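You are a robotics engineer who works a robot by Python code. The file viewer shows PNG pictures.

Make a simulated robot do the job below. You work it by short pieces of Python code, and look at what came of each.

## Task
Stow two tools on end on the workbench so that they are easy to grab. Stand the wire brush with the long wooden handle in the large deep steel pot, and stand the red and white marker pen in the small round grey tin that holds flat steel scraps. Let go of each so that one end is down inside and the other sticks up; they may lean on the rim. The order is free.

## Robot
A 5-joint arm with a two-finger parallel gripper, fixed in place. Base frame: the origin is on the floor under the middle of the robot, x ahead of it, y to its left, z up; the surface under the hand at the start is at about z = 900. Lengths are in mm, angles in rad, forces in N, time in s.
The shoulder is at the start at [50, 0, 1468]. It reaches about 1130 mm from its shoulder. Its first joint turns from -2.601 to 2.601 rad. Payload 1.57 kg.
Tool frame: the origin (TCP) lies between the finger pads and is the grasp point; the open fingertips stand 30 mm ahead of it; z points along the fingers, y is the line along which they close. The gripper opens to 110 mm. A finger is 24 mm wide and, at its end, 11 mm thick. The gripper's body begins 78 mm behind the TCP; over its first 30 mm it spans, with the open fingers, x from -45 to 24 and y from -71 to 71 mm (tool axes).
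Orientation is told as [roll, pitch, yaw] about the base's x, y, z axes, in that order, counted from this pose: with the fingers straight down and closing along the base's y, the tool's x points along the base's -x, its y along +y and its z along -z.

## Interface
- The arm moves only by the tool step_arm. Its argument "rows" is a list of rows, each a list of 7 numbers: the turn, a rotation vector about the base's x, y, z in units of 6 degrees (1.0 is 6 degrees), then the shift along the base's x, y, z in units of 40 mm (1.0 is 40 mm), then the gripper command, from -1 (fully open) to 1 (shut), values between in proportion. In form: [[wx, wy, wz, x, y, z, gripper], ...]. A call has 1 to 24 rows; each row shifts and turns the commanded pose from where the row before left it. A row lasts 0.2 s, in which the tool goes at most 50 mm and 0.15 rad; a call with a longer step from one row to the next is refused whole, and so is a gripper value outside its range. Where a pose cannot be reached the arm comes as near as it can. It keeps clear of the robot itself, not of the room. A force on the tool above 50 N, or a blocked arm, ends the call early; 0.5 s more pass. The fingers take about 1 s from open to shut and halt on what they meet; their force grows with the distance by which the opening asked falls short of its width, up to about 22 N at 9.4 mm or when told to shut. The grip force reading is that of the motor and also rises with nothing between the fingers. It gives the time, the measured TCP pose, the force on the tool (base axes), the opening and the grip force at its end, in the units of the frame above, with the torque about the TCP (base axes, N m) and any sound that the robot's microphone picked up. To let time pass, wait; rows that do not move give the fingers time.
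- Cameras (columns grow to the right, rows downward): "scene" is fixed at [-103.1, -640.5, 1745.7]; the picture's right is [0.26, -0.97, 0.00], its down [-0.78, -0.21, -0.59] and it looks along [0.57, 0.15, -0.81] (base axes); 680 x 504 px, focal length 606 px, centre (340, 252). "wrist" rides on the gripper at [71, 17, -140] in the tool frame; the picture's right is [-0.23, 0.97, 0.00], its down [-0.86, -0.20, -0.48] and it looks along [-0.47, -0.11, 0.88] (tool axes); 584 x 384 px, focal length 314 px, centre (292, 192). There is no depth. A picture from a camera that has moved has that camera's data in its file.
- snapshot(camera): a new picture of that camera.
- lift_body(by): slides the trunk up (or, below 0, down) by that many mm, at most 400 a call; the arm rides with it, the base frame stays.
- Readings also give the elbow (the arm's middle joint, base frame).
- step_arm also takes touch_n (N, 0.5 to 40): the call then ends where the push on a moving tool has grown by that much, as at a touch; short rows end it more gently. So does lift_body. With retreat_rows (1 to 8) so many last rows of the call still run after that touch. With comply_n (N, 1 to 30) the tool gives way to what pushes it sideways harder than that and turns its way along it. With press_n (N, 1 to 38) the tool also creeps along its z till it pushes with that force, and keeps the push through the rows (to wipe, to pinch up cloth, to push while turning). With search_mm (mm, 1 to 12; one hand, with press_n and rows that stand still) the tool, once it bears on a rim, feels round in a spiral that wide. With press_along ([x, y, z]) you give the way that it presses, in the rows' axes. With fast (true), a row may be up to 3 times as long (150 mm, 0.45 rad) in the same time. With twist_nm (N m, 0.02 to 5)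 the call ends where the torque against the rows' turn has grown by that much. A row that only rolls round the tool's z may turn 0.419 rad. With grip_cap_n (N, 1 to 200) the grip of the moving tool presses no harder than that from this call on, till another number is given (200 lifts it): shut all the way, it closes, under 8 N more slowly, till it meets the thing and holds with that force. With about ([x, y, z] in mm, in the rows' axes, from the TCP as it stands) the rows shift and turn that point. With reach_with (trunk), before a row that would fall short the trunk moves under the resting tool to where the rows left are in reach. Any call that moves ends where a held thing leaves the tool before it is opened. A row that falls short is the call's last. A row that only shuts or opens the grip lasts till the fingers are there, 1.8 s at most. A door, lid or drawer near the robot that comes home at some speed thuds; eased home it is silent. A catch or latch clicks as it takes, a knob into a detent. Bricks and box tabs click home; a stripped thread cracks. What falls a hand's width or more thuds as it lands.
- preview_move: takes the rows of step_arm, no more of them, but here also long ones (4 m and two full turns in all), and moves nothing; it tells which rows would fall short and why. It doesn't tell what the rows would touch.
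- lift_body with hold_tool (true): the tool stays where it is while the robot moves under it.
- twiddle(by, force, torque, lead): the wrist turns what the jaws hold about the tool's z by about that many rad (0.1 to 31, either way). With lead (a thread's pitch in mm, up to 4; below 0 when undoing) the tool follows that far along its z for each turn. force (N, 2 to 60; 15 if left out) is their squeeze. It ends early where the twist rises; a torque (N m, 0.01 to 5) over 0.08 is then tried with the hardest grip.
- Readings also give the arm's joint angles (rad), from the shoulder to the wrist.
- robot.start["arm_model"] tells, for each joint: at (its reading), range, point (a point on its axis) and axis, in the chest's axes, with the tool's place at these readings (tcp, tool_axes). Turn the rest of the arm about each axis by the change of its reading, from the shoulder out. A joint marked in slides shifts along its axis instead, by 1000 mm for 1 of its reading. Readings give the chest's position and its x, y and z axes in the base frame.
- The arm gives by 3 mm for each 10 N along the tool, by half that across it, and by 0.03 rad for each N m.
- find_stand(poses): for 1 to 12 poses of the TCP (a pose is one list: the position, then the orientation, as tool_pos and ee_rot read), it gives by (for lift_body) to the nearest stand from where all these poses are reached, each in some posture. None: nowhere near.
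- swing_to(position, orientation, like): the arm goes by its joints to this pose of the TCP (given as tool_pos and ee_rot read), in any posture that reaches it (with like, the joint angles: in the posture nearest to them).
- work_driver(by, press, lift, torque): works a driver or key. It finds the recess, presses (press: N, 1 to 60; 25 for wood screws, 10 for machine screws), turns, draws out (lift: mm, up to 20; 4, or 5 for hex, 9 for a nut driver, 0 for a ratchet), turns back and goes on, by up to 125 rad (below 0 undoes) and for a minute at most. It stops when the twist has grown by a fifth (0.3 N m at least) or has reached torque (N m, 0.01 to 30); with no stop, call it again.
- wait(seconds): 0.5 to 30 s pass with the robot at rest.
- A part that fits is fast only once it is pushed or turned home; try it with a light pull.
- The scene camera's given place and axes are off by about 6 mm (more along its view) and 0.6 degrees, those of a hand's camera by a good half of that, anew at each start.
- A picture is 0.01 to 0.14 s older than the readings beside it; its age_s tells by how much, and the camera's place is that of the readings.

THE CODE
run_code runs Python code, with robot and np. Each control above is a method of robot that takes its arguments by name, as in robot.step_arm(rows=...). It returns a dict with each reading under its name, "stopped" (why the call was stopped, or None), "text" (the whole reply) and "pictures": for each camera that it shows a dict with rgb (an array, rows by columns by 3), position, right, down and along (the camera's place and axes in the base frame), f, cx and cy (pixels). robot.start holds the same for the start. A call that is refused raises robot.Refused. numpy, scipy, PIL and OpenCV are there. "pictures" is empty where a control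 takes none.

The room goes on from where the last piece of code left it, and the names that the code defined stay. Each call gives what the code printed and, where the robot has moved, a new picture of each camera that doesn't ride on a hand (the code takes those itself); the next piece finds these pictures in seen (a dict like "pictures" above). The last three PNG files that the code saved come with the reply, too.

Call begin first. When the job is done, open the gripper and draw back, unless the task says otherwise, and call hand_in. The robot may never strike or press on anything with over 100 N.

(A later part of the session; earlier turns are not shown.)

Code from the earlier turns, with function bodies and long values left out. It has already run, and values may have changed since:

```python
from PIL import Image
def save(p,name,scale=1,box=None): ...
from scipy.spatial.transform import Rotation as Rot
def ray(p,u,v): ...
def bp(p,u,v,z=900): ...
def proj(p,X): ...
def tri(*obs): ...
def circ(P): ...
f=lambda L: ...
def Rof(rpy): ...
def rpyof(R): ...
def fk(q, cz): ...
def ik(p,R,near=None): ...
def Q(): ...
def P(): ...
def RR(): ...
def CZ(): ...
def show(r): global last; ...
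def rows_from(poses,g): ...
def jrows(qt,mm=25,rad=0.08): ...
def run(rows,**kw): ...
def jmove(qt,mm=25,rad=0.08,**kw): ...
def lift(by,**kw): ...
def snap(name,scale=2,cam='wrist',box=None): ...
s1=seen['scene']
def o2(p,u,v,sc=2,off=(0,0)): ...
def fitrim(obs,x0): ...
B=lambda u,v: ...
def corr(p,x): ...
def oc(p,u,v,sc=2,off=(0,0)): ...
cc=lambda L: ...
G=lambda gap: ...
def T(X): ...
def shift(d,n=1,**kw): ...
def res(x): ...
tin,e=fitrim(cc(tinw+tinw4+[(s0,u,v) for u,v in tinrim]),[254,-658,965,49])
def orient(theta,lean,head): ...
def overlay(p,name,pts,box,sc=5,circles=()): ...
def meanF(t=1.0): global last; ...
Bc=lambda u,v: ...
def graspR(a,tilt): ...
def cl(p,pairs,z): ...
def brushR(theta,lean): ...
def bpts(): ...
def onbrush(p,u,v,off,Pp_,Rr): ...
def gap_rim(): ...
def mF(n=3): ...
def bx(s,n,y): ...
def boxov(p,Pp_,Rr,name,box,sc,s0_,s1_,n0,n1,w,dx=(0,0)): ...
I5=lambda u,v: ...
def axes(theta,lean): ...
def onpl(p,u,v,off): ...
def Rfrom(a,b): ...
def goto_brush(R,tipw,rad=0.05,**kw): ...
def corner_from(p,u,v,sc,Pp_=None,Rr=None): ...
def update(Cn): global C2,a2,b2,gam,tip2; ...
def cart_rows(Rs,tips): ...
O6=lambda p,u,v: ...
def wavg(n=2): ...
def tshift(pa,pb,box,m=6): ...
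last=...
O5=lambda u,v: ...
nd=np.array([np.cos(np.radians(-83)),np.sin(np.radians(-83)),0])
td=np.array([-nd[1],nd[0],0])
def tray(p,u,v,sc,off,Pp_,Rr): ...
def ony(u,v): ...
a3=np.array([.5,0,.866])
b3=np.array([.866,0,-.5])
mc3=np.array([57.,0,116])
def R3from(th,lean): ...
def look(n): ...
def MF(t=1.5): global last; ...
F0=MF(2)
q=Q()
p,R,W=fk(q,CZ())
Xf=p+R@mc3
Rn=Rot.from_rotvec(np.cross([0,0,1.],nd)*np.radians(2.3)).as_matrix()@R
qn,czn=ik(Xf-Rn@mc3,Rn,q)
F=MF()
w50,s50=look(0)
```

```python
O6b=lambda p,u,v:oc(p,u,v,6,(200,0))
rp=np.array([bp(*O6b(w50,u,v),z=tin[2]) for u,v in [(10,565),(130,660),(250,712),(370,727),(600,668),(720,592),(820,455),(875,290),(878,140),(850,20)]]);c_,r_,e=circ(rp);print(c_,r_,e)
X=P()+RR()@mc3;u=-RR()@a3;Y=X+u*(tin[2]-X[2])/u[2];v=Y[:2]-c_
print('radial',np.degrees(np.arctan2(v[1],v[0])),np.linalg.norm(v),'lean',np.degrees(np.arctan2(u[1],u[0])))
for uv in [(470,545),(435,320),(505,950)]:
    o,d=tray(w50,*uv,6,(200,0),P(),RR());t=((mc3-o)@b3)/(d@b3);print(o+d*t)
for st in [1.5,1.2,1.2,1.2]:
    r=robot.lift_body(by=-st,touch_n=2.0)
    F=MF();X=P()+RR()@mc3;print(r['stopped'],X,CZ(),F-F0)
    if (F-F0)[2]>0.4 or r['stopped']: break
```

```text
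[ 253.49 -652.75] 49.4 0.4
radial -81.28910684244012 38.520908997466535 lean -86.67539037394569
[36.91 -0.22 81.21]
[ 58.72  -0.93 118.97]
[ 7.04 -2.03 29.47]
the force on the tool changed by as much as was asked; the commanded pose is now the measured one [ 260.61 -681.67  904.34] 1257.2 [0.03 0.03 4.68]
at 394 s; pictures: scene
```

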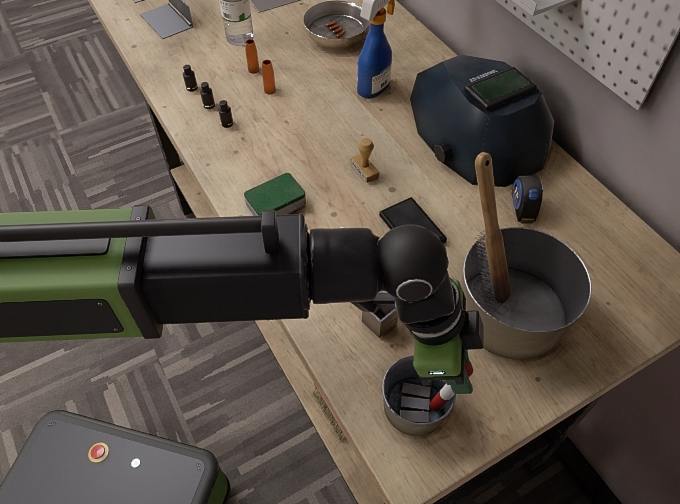

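```python
lift(2.5)
F=MF();print(P()+RR()@mc3,CZ(),F-F0,Q())
for row,l,r_ in [(860,417,586),(800,412,578),(700,404,563),(600,396,548),(480,381,531),(360,370,510)]:
    o,d=tray(w50,(l+r_)/2,row,6,(200,0),np.array([258.9,-694.9,1034.6]),Rof([0.01,-0.352,-1.452]));t=((mc3-o)@b3)/(d@b3);print(o+d*t)
u=-RR()@a3;print('lean',np.degrees(np.arctan2(u[1],u[0])),np.degrees(np.arccos(u[2])))
w51,s51=look(0)
rp=np.array([bp(*O6b(w51,u,v),z=tin[2]) for u,v in [(10,565),(130,660),(250,712),(370,727),(600,668),(720,592),(820,455),(875,290),(878,140),(850,20)]])
print(tshift(w50,w51,(205,90,260,125),5),tshift(w50,w51,(310,10,350,80),5))
```

```text
stop None | pos [258.9, -694.4, 1036.3] rot [0.012, -0.352, -1.452] F [-0.4, 0.8, -0.8] T [0.03, -0.02, 0.03] gap 15.9 gf 22.6 q [1.262, 0.0, 0.0, 0.124, -0.058, -1.223, 0.197] cz 1259.4 []
[ 258.78 -680.82  907.87] 1259.5 [-0.2   0.24  0.14] [ 1.26  0.12 -0.06 -1.22  0.2 ]
[12.74 -1.05 39.34]
[16.88 -0.91 46.52]
[24.24 -0.75 59.25]
[32.2  -0.57 73.04]
[42.7  -0.59 91.24]
[ 54.37  -0.62 111.44]
lean -86.67539037394569 9.859486985196023
cap [ 258.78 -680.82  907.87] r 29.010019186436907 t 1.4559450232827054
(array([ 0.4, -1.8]), 0.99) (array([ 0. , -1.2]), 1.0)
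at 396 s; pictures: scene, a.png, b.png
```

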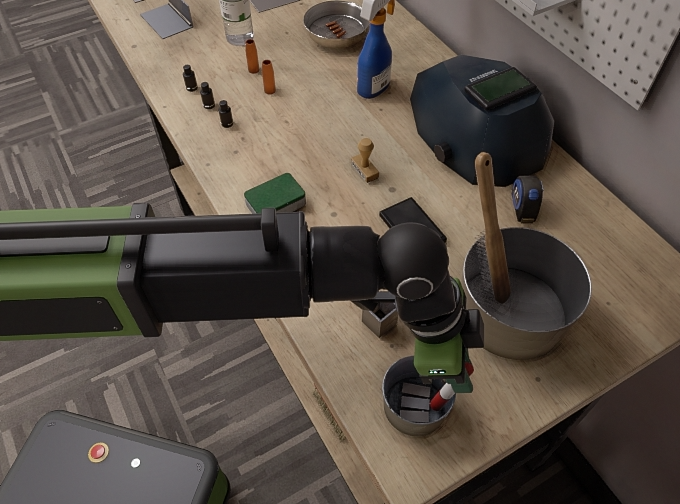

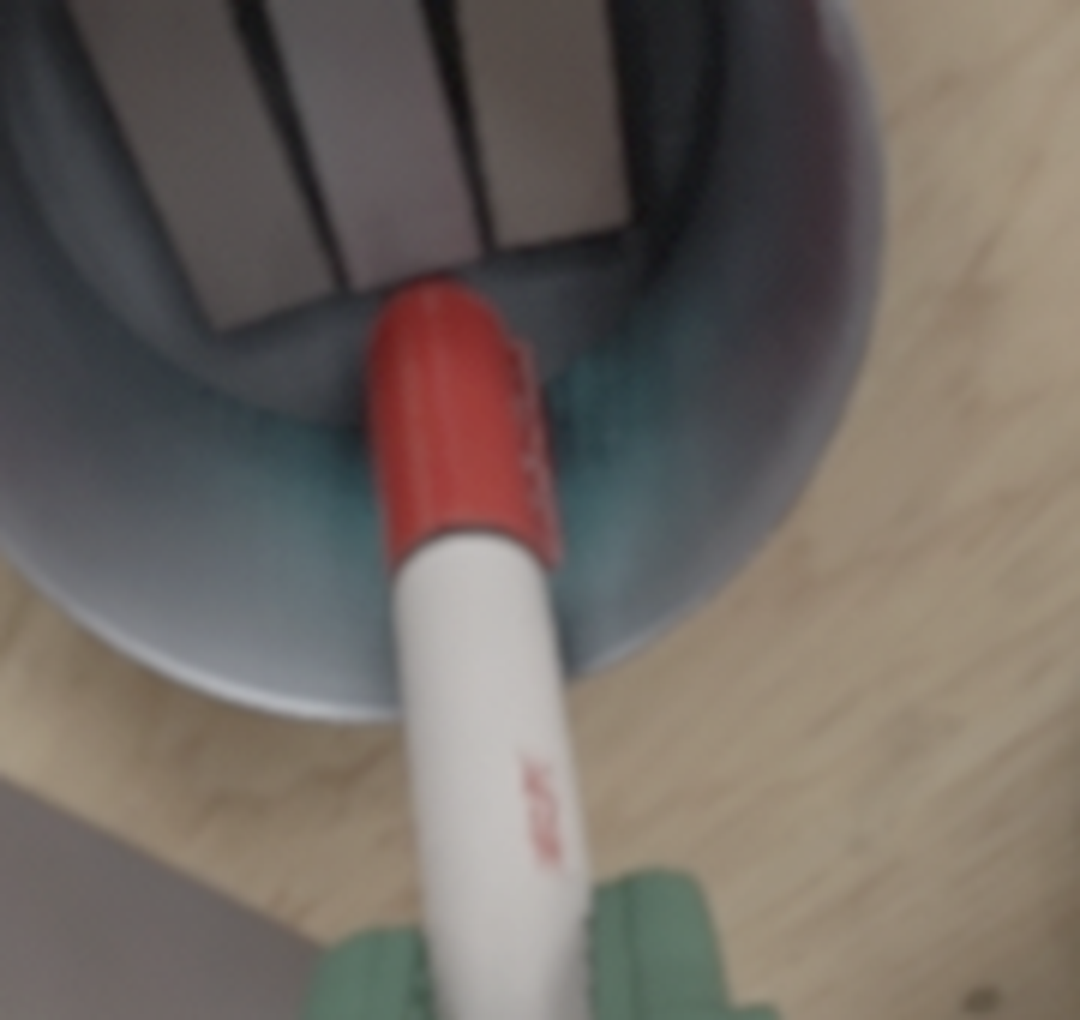

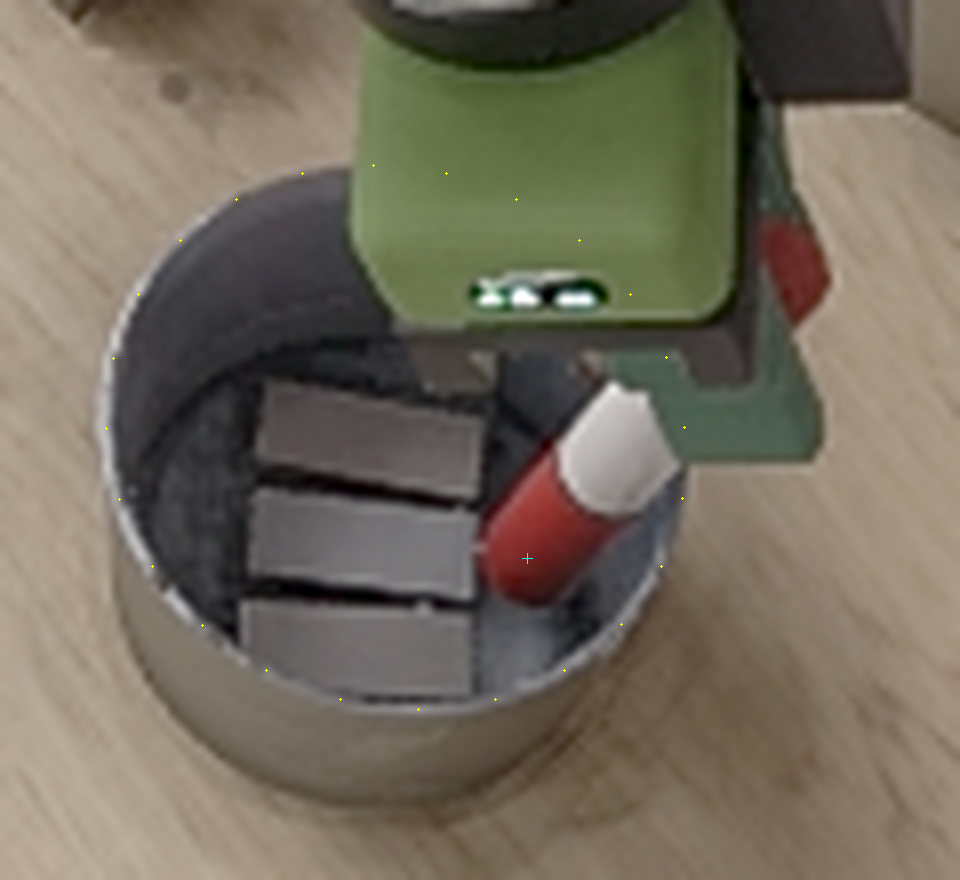

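```python
q=Q();p,R,W=fk(q,CZ());Xf=p+R@mc3
Rn=Rot.from_rotvec(np.cross([0,0,1.],td)*np.radians(0.9)).as_matrix()@R
qn,czn=ik(Xf-1.0*td-Rn@mc3,Rn,q);print(Xf,czn-CZ())
jmove(qn,1.5,0.008)
F=MF();u=-RR()@a3;print(P()+RR()@mc3,CZ(),F-F0,'lean',np.degrees(np.arctan2(u[1],u[0])),np.degrees(np.arccos(u[2])))
w52,s52=look(0)
print(tshift(w50,w52,(205,90,260,125),5),tshift(w50,w52,(310,10,350,80),5))
```

```text
[ 257.56 -680.67  907.98] 0.012152026780540837
stop None | pos [260.4, -694.3, 1035.4] rot [-0.002, -0.349, -1.445] F [-0.3, 0.4, -1.2] T [-0.03, 0.05, 0.03] gap 15.9 gf 22.1 q [1.253, 0.0, 0.0, 0.126, -0.073, -1.227, 0.206] cz 1259.5 []
[ 258.16 -680.8   906.97] 1259.5 [ 0.02 -0.06 -0.09] lean -82.21463450971542 9.897678676460952
cap [ 258.16 -680.8   906.97] r 28.915240512296403 t 0.8409228898201391
(array([ 0.4, -2.4]), 1.0) (array([-0.4, -1.6]), 1.0)
at 399 s; pictures: scene, a.png, b.png
```

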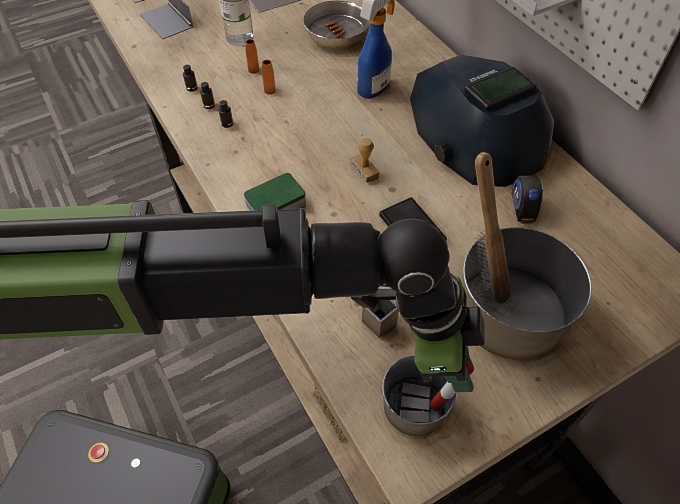

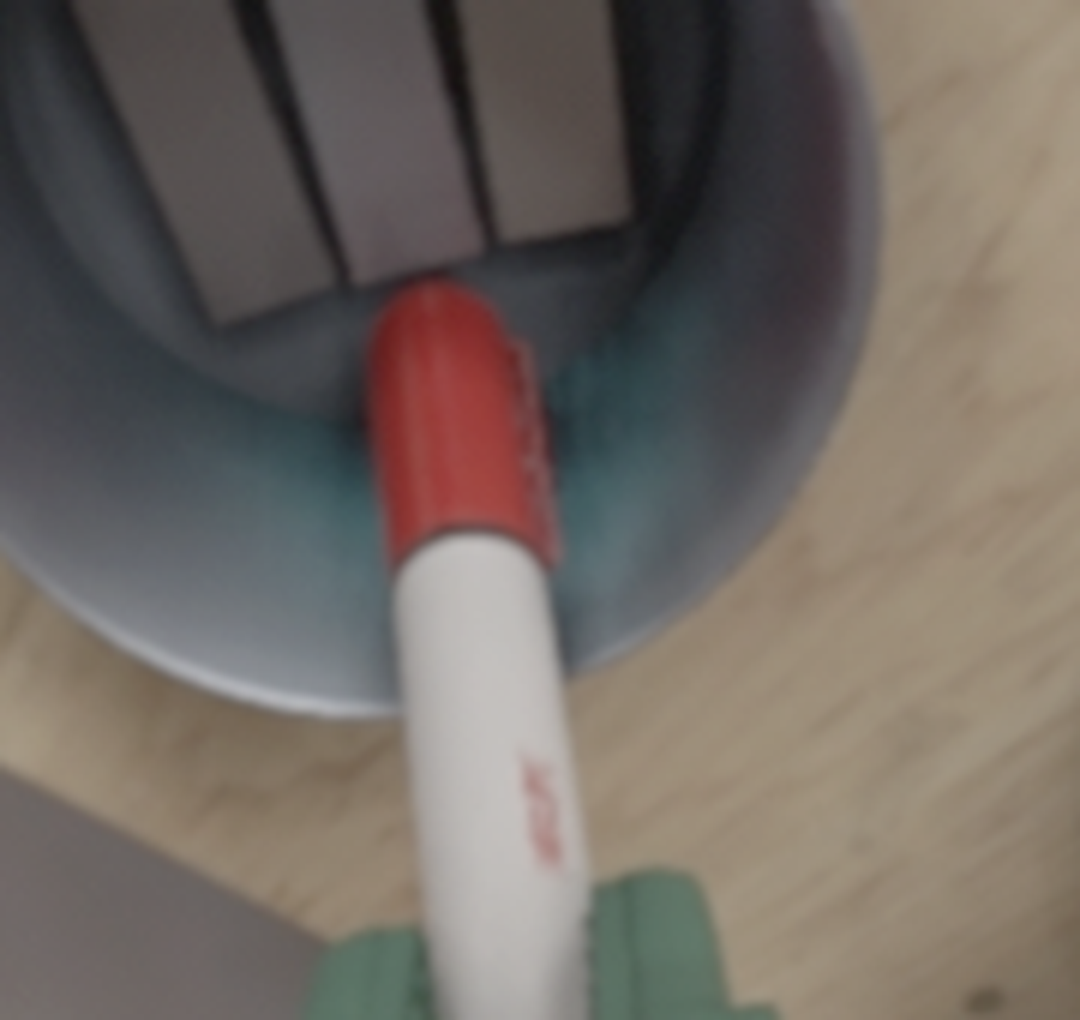

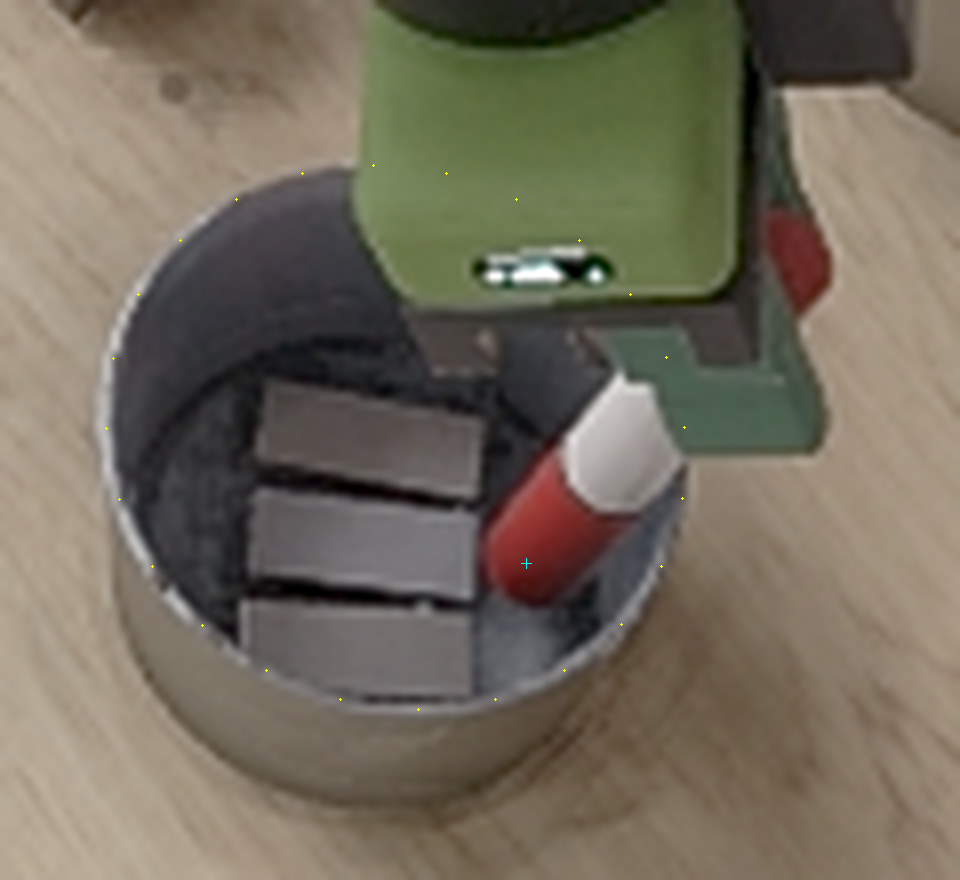

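```python
for st in [1.6,1.0,1.0,1.0]:
    r=robot.lift_body(by=-st,touch_n=1.8)
    F=MF();X=P()+RR()@mc3;print(r['stopped'],X,CZ(),F-F0)
    if (F-F0)[2]>0.4 or r['stopped']: break
w53=wavg();print(tshift(w50,w53,(205,90,260,125),5),tshift(w50,w53,(310,10,350,80),5))
```

```text
None [ 258.03 -681.44  906.1 ] 1258.0 [-0.09  0.6  -0.05]
the force on the tool changed by as much as was asked; the commanded pose is now the measured one [ 257.25 -681.42  905.42] 1255.9 [0.18 0.01 5.49]
(array([0.6, 0.6]), 1.0) (array([1. , 1.4]), 1.0)
at 404 s; pictures: scene
```

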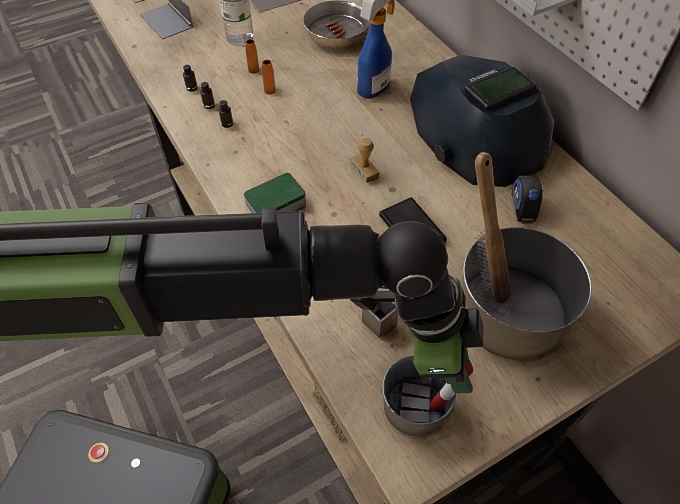

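```python
lift(1.2);F=MF();print(CZ(),F-F0)
seq=[]
for g in (7,10.5,14,17.5,21):
    r=robot.step_arm(rows=[[0,0,0,0,0,0,G(g)]]);last=r
    p=robot.snapshot(camera='wrist')['pictures']['wrist'];seq.append(p);print(g,r['finger_gap'],r['gripper_force'],r['contact_force'],r['stopped'])
grip=G(21)
for i in range(3):
    show(robot.wait(seconds=1.5));seq.append(robot.snapshot(camera='wrist')['pictures']['wrist'])
S=[np.clip(p['rgb'][20:230,230:340]*1.4,0,255).astype(np.uint8) for p in seq]
Image.fromarray(np.vstack([np.hstack(S[:4]),np.hstack(S[4:])])).resize((440*3,420*3),Image.BICUBIC).save('a.png')
```

```text
stop None | pos [259.2, -694.9, 1033.6] rot [-0.002, -0.353, -1.445] F [-0.2, -0.2, -0.2] T [-0.01, 0.03, 0.0] gap 15.9 gf 22.4 q [1.255, 0.0, 0.0, 0.124, -0.073, -1.225, 0.204] cz 1256.9 []
1257.0 [-0.02 -0.12 -0.06]
7 15.9 22.1 [0.9, -0.2, -0.5] None
10.5 15.7 12.0 [0.3, -0.6, 0.5] None
14 16.1 4.9 [-0.4, -0.1, 0.1] None
17.5 17.2 0.1 [-0.3, 0.2, 1.0] None
21 21.3 0.0 [-0.4, 0.0, 1.1] None
stop None | pos [260.4, -693.5, 1035.9] rot [-0.004, -0.35, -1.447] F [0.0, 0.0, 0.2] T [-0.04, 0.0, -0.04] gap 21.3 gf 0.1 q [1.255, 0.0, 0.0, 0.126, -0.073, -1.227, 0.204] cz 1258.8 []
stop None | pos [260.4, -693.5, 1035.9] rot [-0.004, -0.35, -1.447] F [0.4, -0.4, 0.6] T [0.02, 0.0, 0.0] gap 21.3 gf 0.1 q [1.255, 0.0, 0.0, 0.126, -0.072, -1.227, 0.204] cz 1258.8 []
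stop None | pos [260.4, -693.5, 1035.9] rot [-0.004, -0.35, -1.447] F [-0.1, -1.1, 0.1] T [0.03, 0.0, -0.01] gap 21.3 gf 0.0 q [1.255, 0.0, 0.0, 0.126, -0.072, -1.227, 0.204] cz 1258.8 []
at 413 s; pictures: scene, a.png
```

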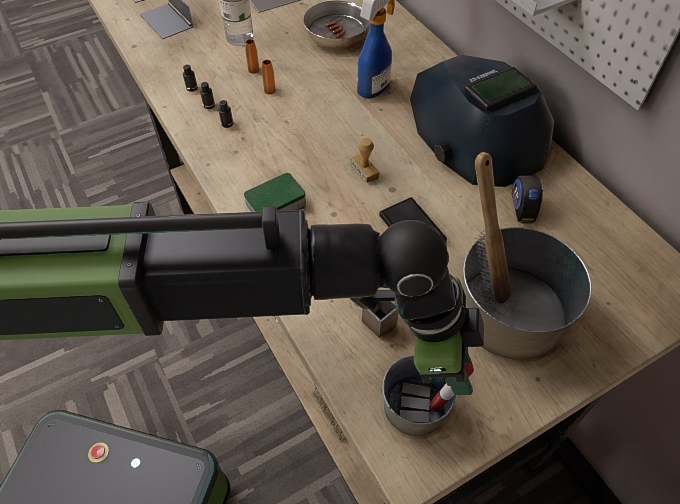

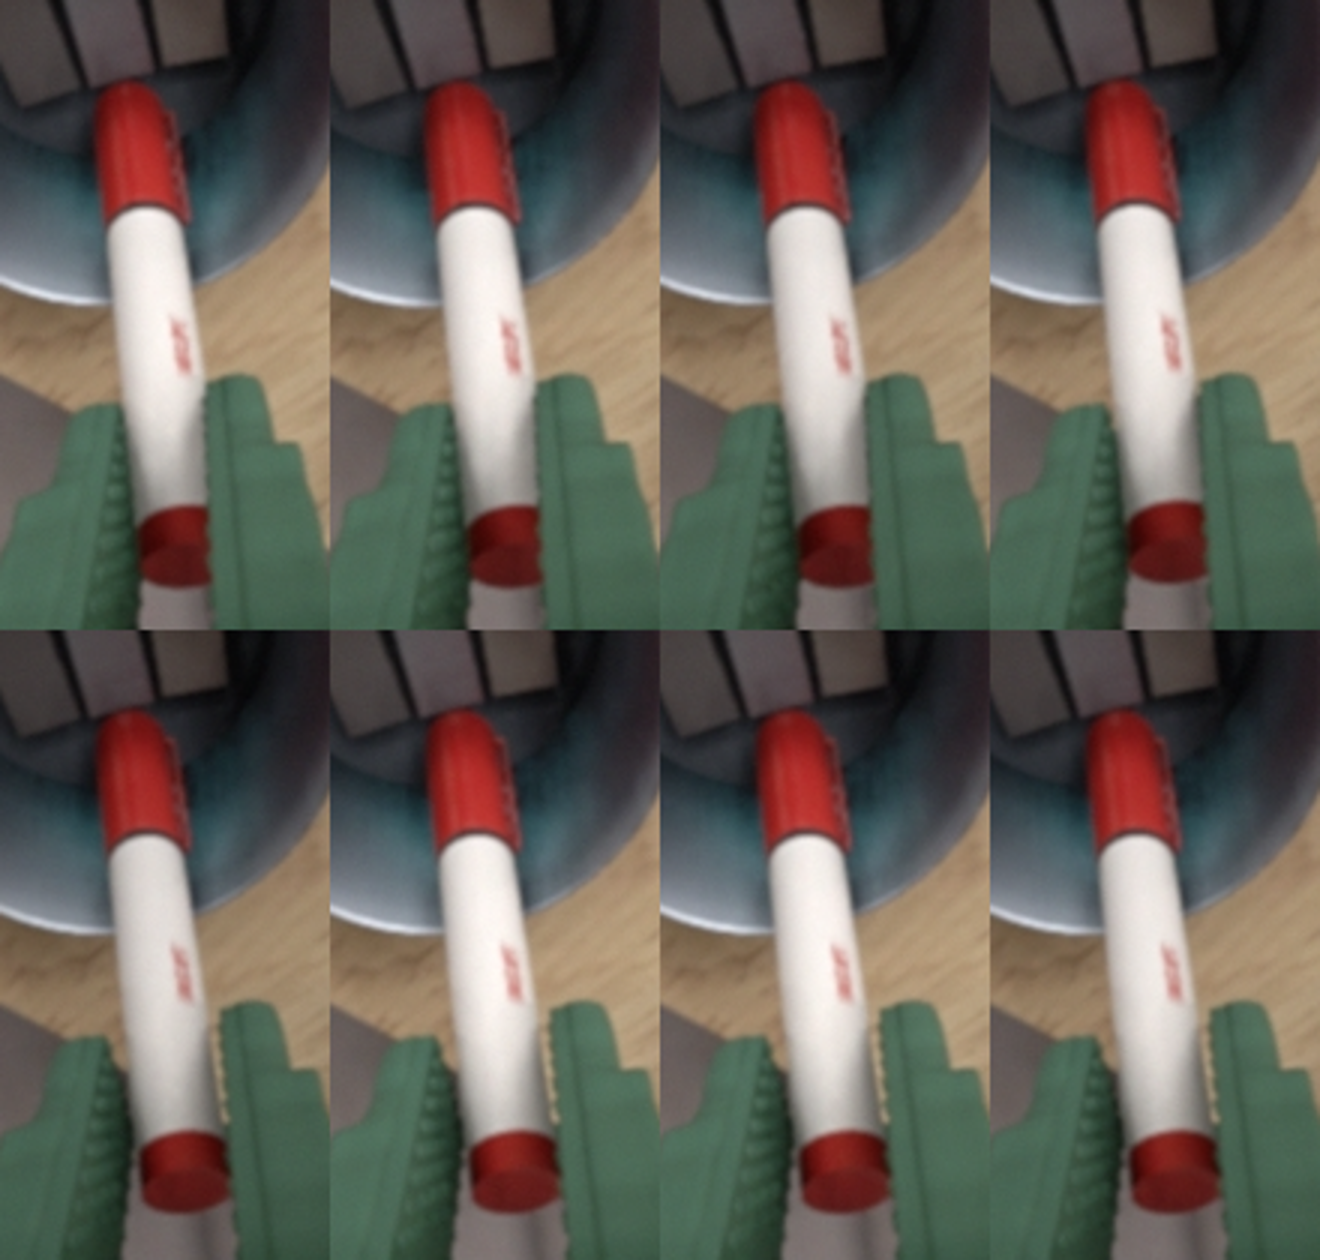

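```python
seq=[seq[-1]]
for g in (25,32,46):
    grip=G(g);last=robot.step_arm(rows=[[0,0,0,0,0,0,grip]]);robot.wait(seconds=1.5)
    seq.append(robot.snapshot(camera='wrist')['pictures']['wrist'])
    print(g,tshift(seq[0],seq[-1],(278,180,304,218),10))
for t in (3,10,20,25):
    last=robot.wait(seconds=t);seq.append(robot.snapshot(camera='wrist')['pictures']['wrist'])
    print(t,tshift(seq[0],seq[-1],(278,180,304,218),10))
S=[np.clip(p['rgb'][20:230,230:340]*1.4,0,255).astype(np.uint8) for p in seq]
Image.fromarray(np.vstack([np.hstack(S[:4]),np.hstack(S[4:])])).resize((440*2,420*2),Image.BICUBIC).save('a.png')
```

```text
25 (array([0.4, 0. ]), 1.0)
32 (array([-0.4,  0.6]), 0.98)
46 (array([ 0.2, -0.2]), 0.94)
3 (array([ 0.2, -0.2]), 0.94)
10 (array([ 0.2, -0.2]), 0.94)
20 (array([ 0.2, -0.2]), 0.94)
25 (array([ 0.2, -0.2]), 0.94)
at 477 s; pictures: scene, a.png
```

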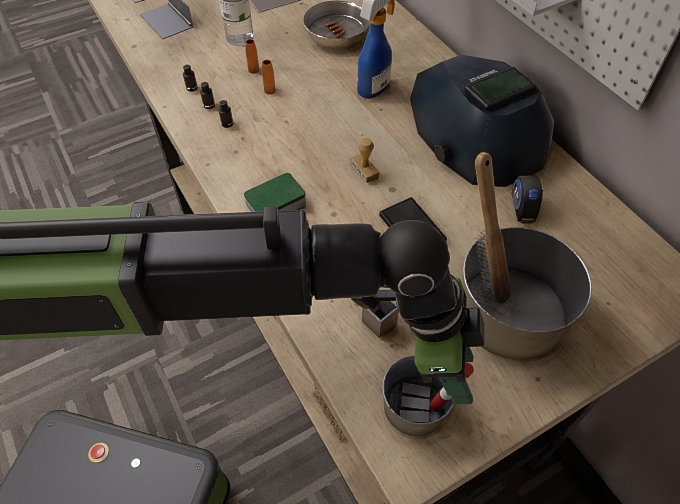

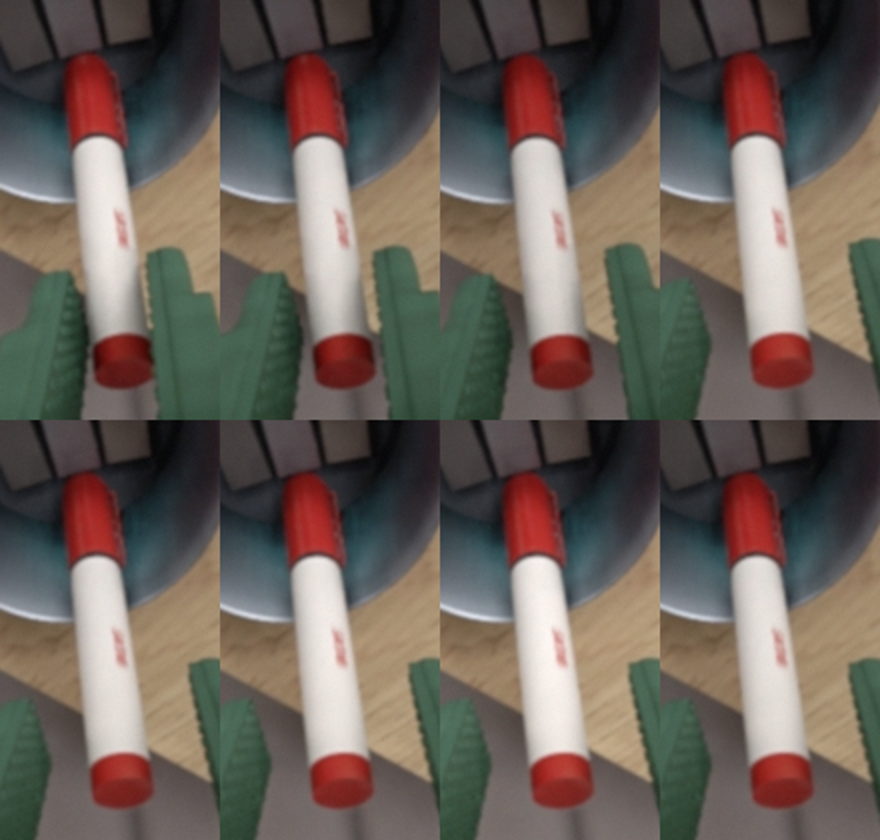

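```python
lift(60,touch_n=3);lift(140)
grip=-1.0
run([[0,0,0,0,0,0,grip]])
qa=Q();qa[1]=0.03;qa[2]=0;qa[3]=-np.pi/2
jmove(qa,20)
wfin=snap('w_fin.png')
jmove([0.5,0.03,0,-np.pi/2,-0.5],25)
show(robot.wait(seconds=10))
sZ=snap('b.png',4,'scene',(350,120,620,450))
Image.fromarray(np.hstack([s1['rgb'],sZ['rgb']])).save('a.png')
for n,box in [('pot',(530,300,595,358)),('tin',(380,405,420,436)),('tube',(360,290,402,338)),('pad',(378,196,447,258)),('stamp',(348,135,382,185)),('tape',(510,172,546,225)),('helmet',(420,55,555,140)),('card',(305,225,385,298)),('green',(242,170,308,226)),('spray',(355,30,395,100)),('black parts',(180,62,236,112)),('orange',(242,40,280,96))]:
    print(n,tshift(s1,sZ,box,8))
```

```text
stop None | pos [259.4, -694.5, 1093.7] rot [-0.004, -0.351, -1.447] F [-0.6, 0.4, -0.3] T [-0.01, 0.0, 0.02] gap 46.3 gf 0.1 q [1.255, 0.0, 0.0, 0.126, -0.072, -1.227, 0.204] cz 1317.5 []
stop None | pos [259.7, -694.0, 1235.3] rot [-0.001, -0.349, -1.446] F [-0.4, -1.2, -0.5] T [-0.03, -0.01, 0.03] gap 46.3 gf 0.0 q [1.255, 0.0, 0.0, 0.126, -0.072, -1.229, 0.204] cz 1459.1 []
stop None | pos [259.6, -696.0, 1234.4] rot [-0.001, -0.349, -1.446] F [-1.2, 0.3, -0.4] T [0.02, 0.0, 0.02] gap 109.9 gf 0.0 q [1.255, 0.0, 0.0, 0.126, -0.072, -1.229, 0.204] cz 1459.2 []
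stop None | pos [222.2, -522.8, 1219.9] rot [0.001, -0.004, -1.456] F [0.2, 0.4, -0.4] T [0.0, 0.01, 0.02] gap 109.9 gf 0.0 q [1.253, 0.0, 0.0, 0.03, -0.002, -1.566, 0.204] cz 1457.3 []
stop None | pos [531.2, -263.8, 1220.3] rot [-0.005, 0.007, -0.004] F [0.0, 0.1, 0.0] T [-0.04, -0.01, -0.01] gap 109.9 gf 0.1 q [0.496, 0.0, 0.0, 0.03, -0.007, -1.574, -0.49] cz 1457.3 []
stop None | pos [531.4, -263.8, 1220.3] rot [-0.004, 0.006, -0.005] F [0.1, -0.6, 0.5] T [-0.01, -0.04, 0.02] gap 109.9 gf 0.0 q [0.496, 0.0, 0.0, 0.03, -0.005, -1.574, -0.49] cz 1457.3 []
pot (array([0. , 0.2]), 0.94)
tin (array([0.8, 0.8]), 0.97)
tube (array([0., 0.]), 1.0)
pad (array([0., 0.]), 0.99)
stamp (array([0., 0.]), 1.0)
tape (array([0., 0.]), 1.0)
helmet (array([0., 0.]), 1.0)
card (array([0., 0.]), 1.0)
green (array([0., 0.]), 1.0)
spray (array([0., 0.]), 1.0)
black parts (array([0., 0.]), 0.95)
orange (array([0.2, 0.2]), 0.73)
at 502 s; pictures: scene, w_fin.png, b.png, a.png
```

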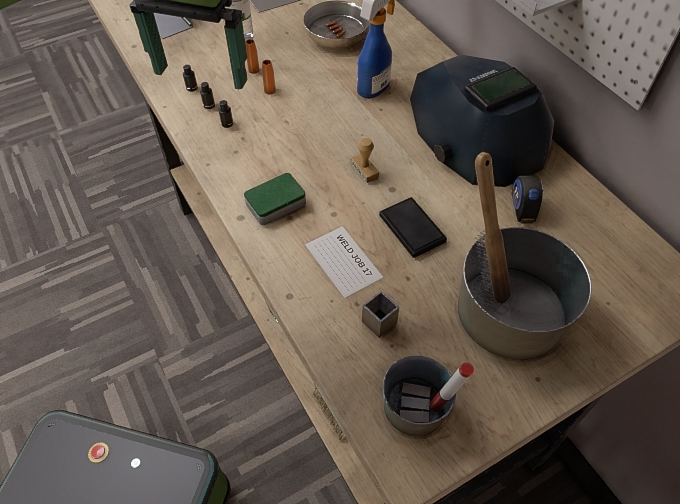

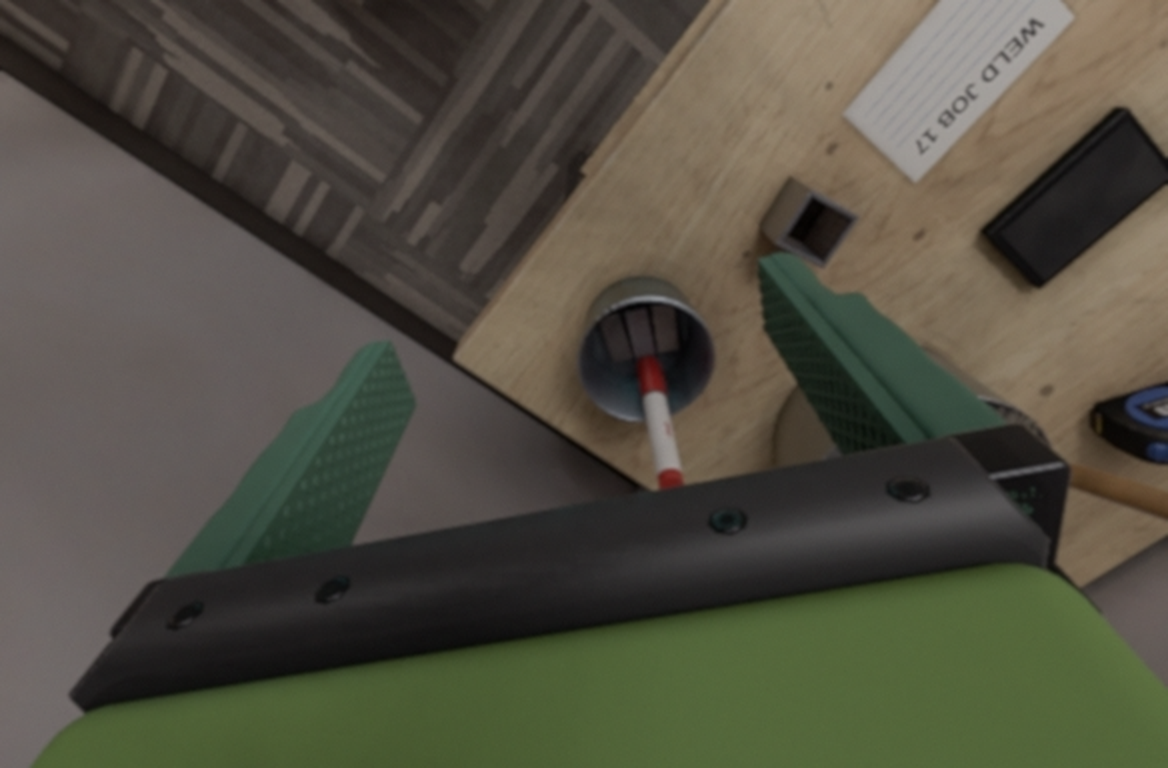

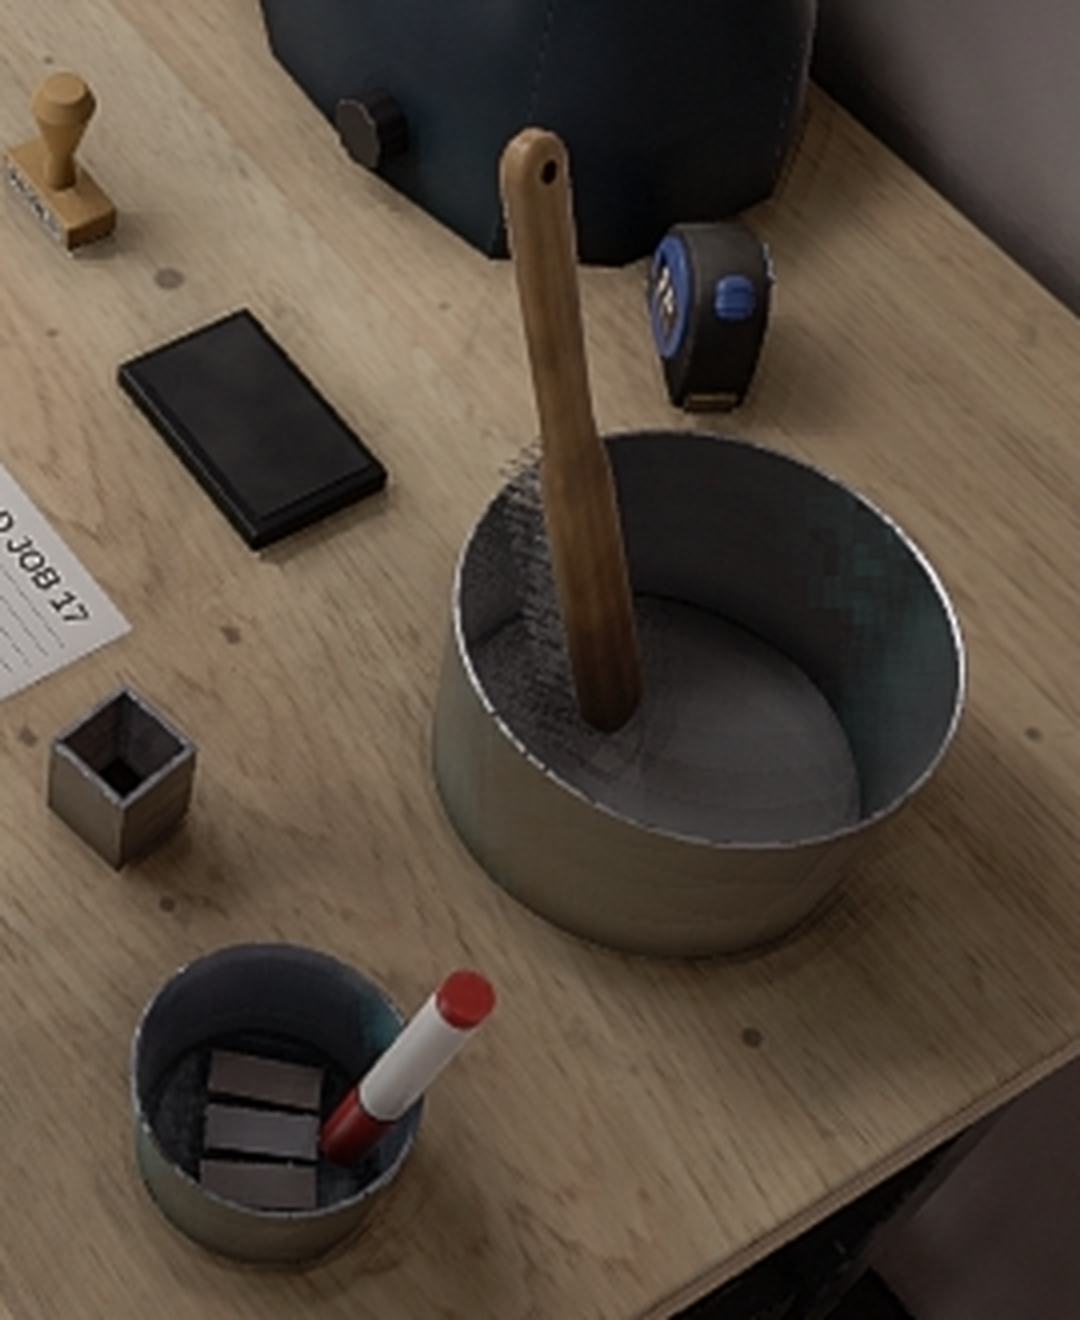

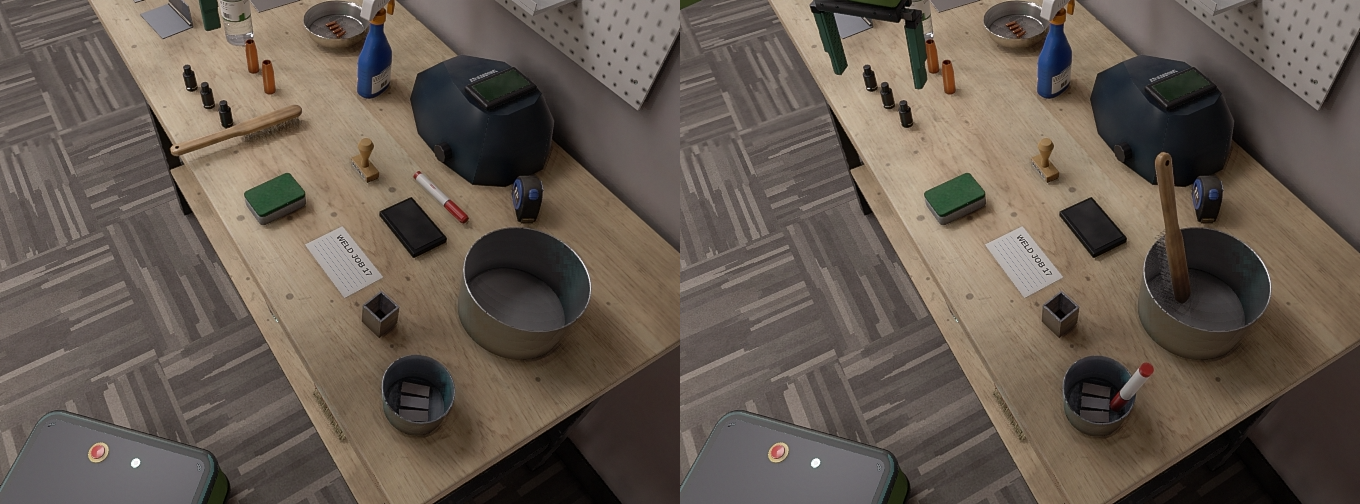

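Request:
hand_in()

```text
Handed in.
```

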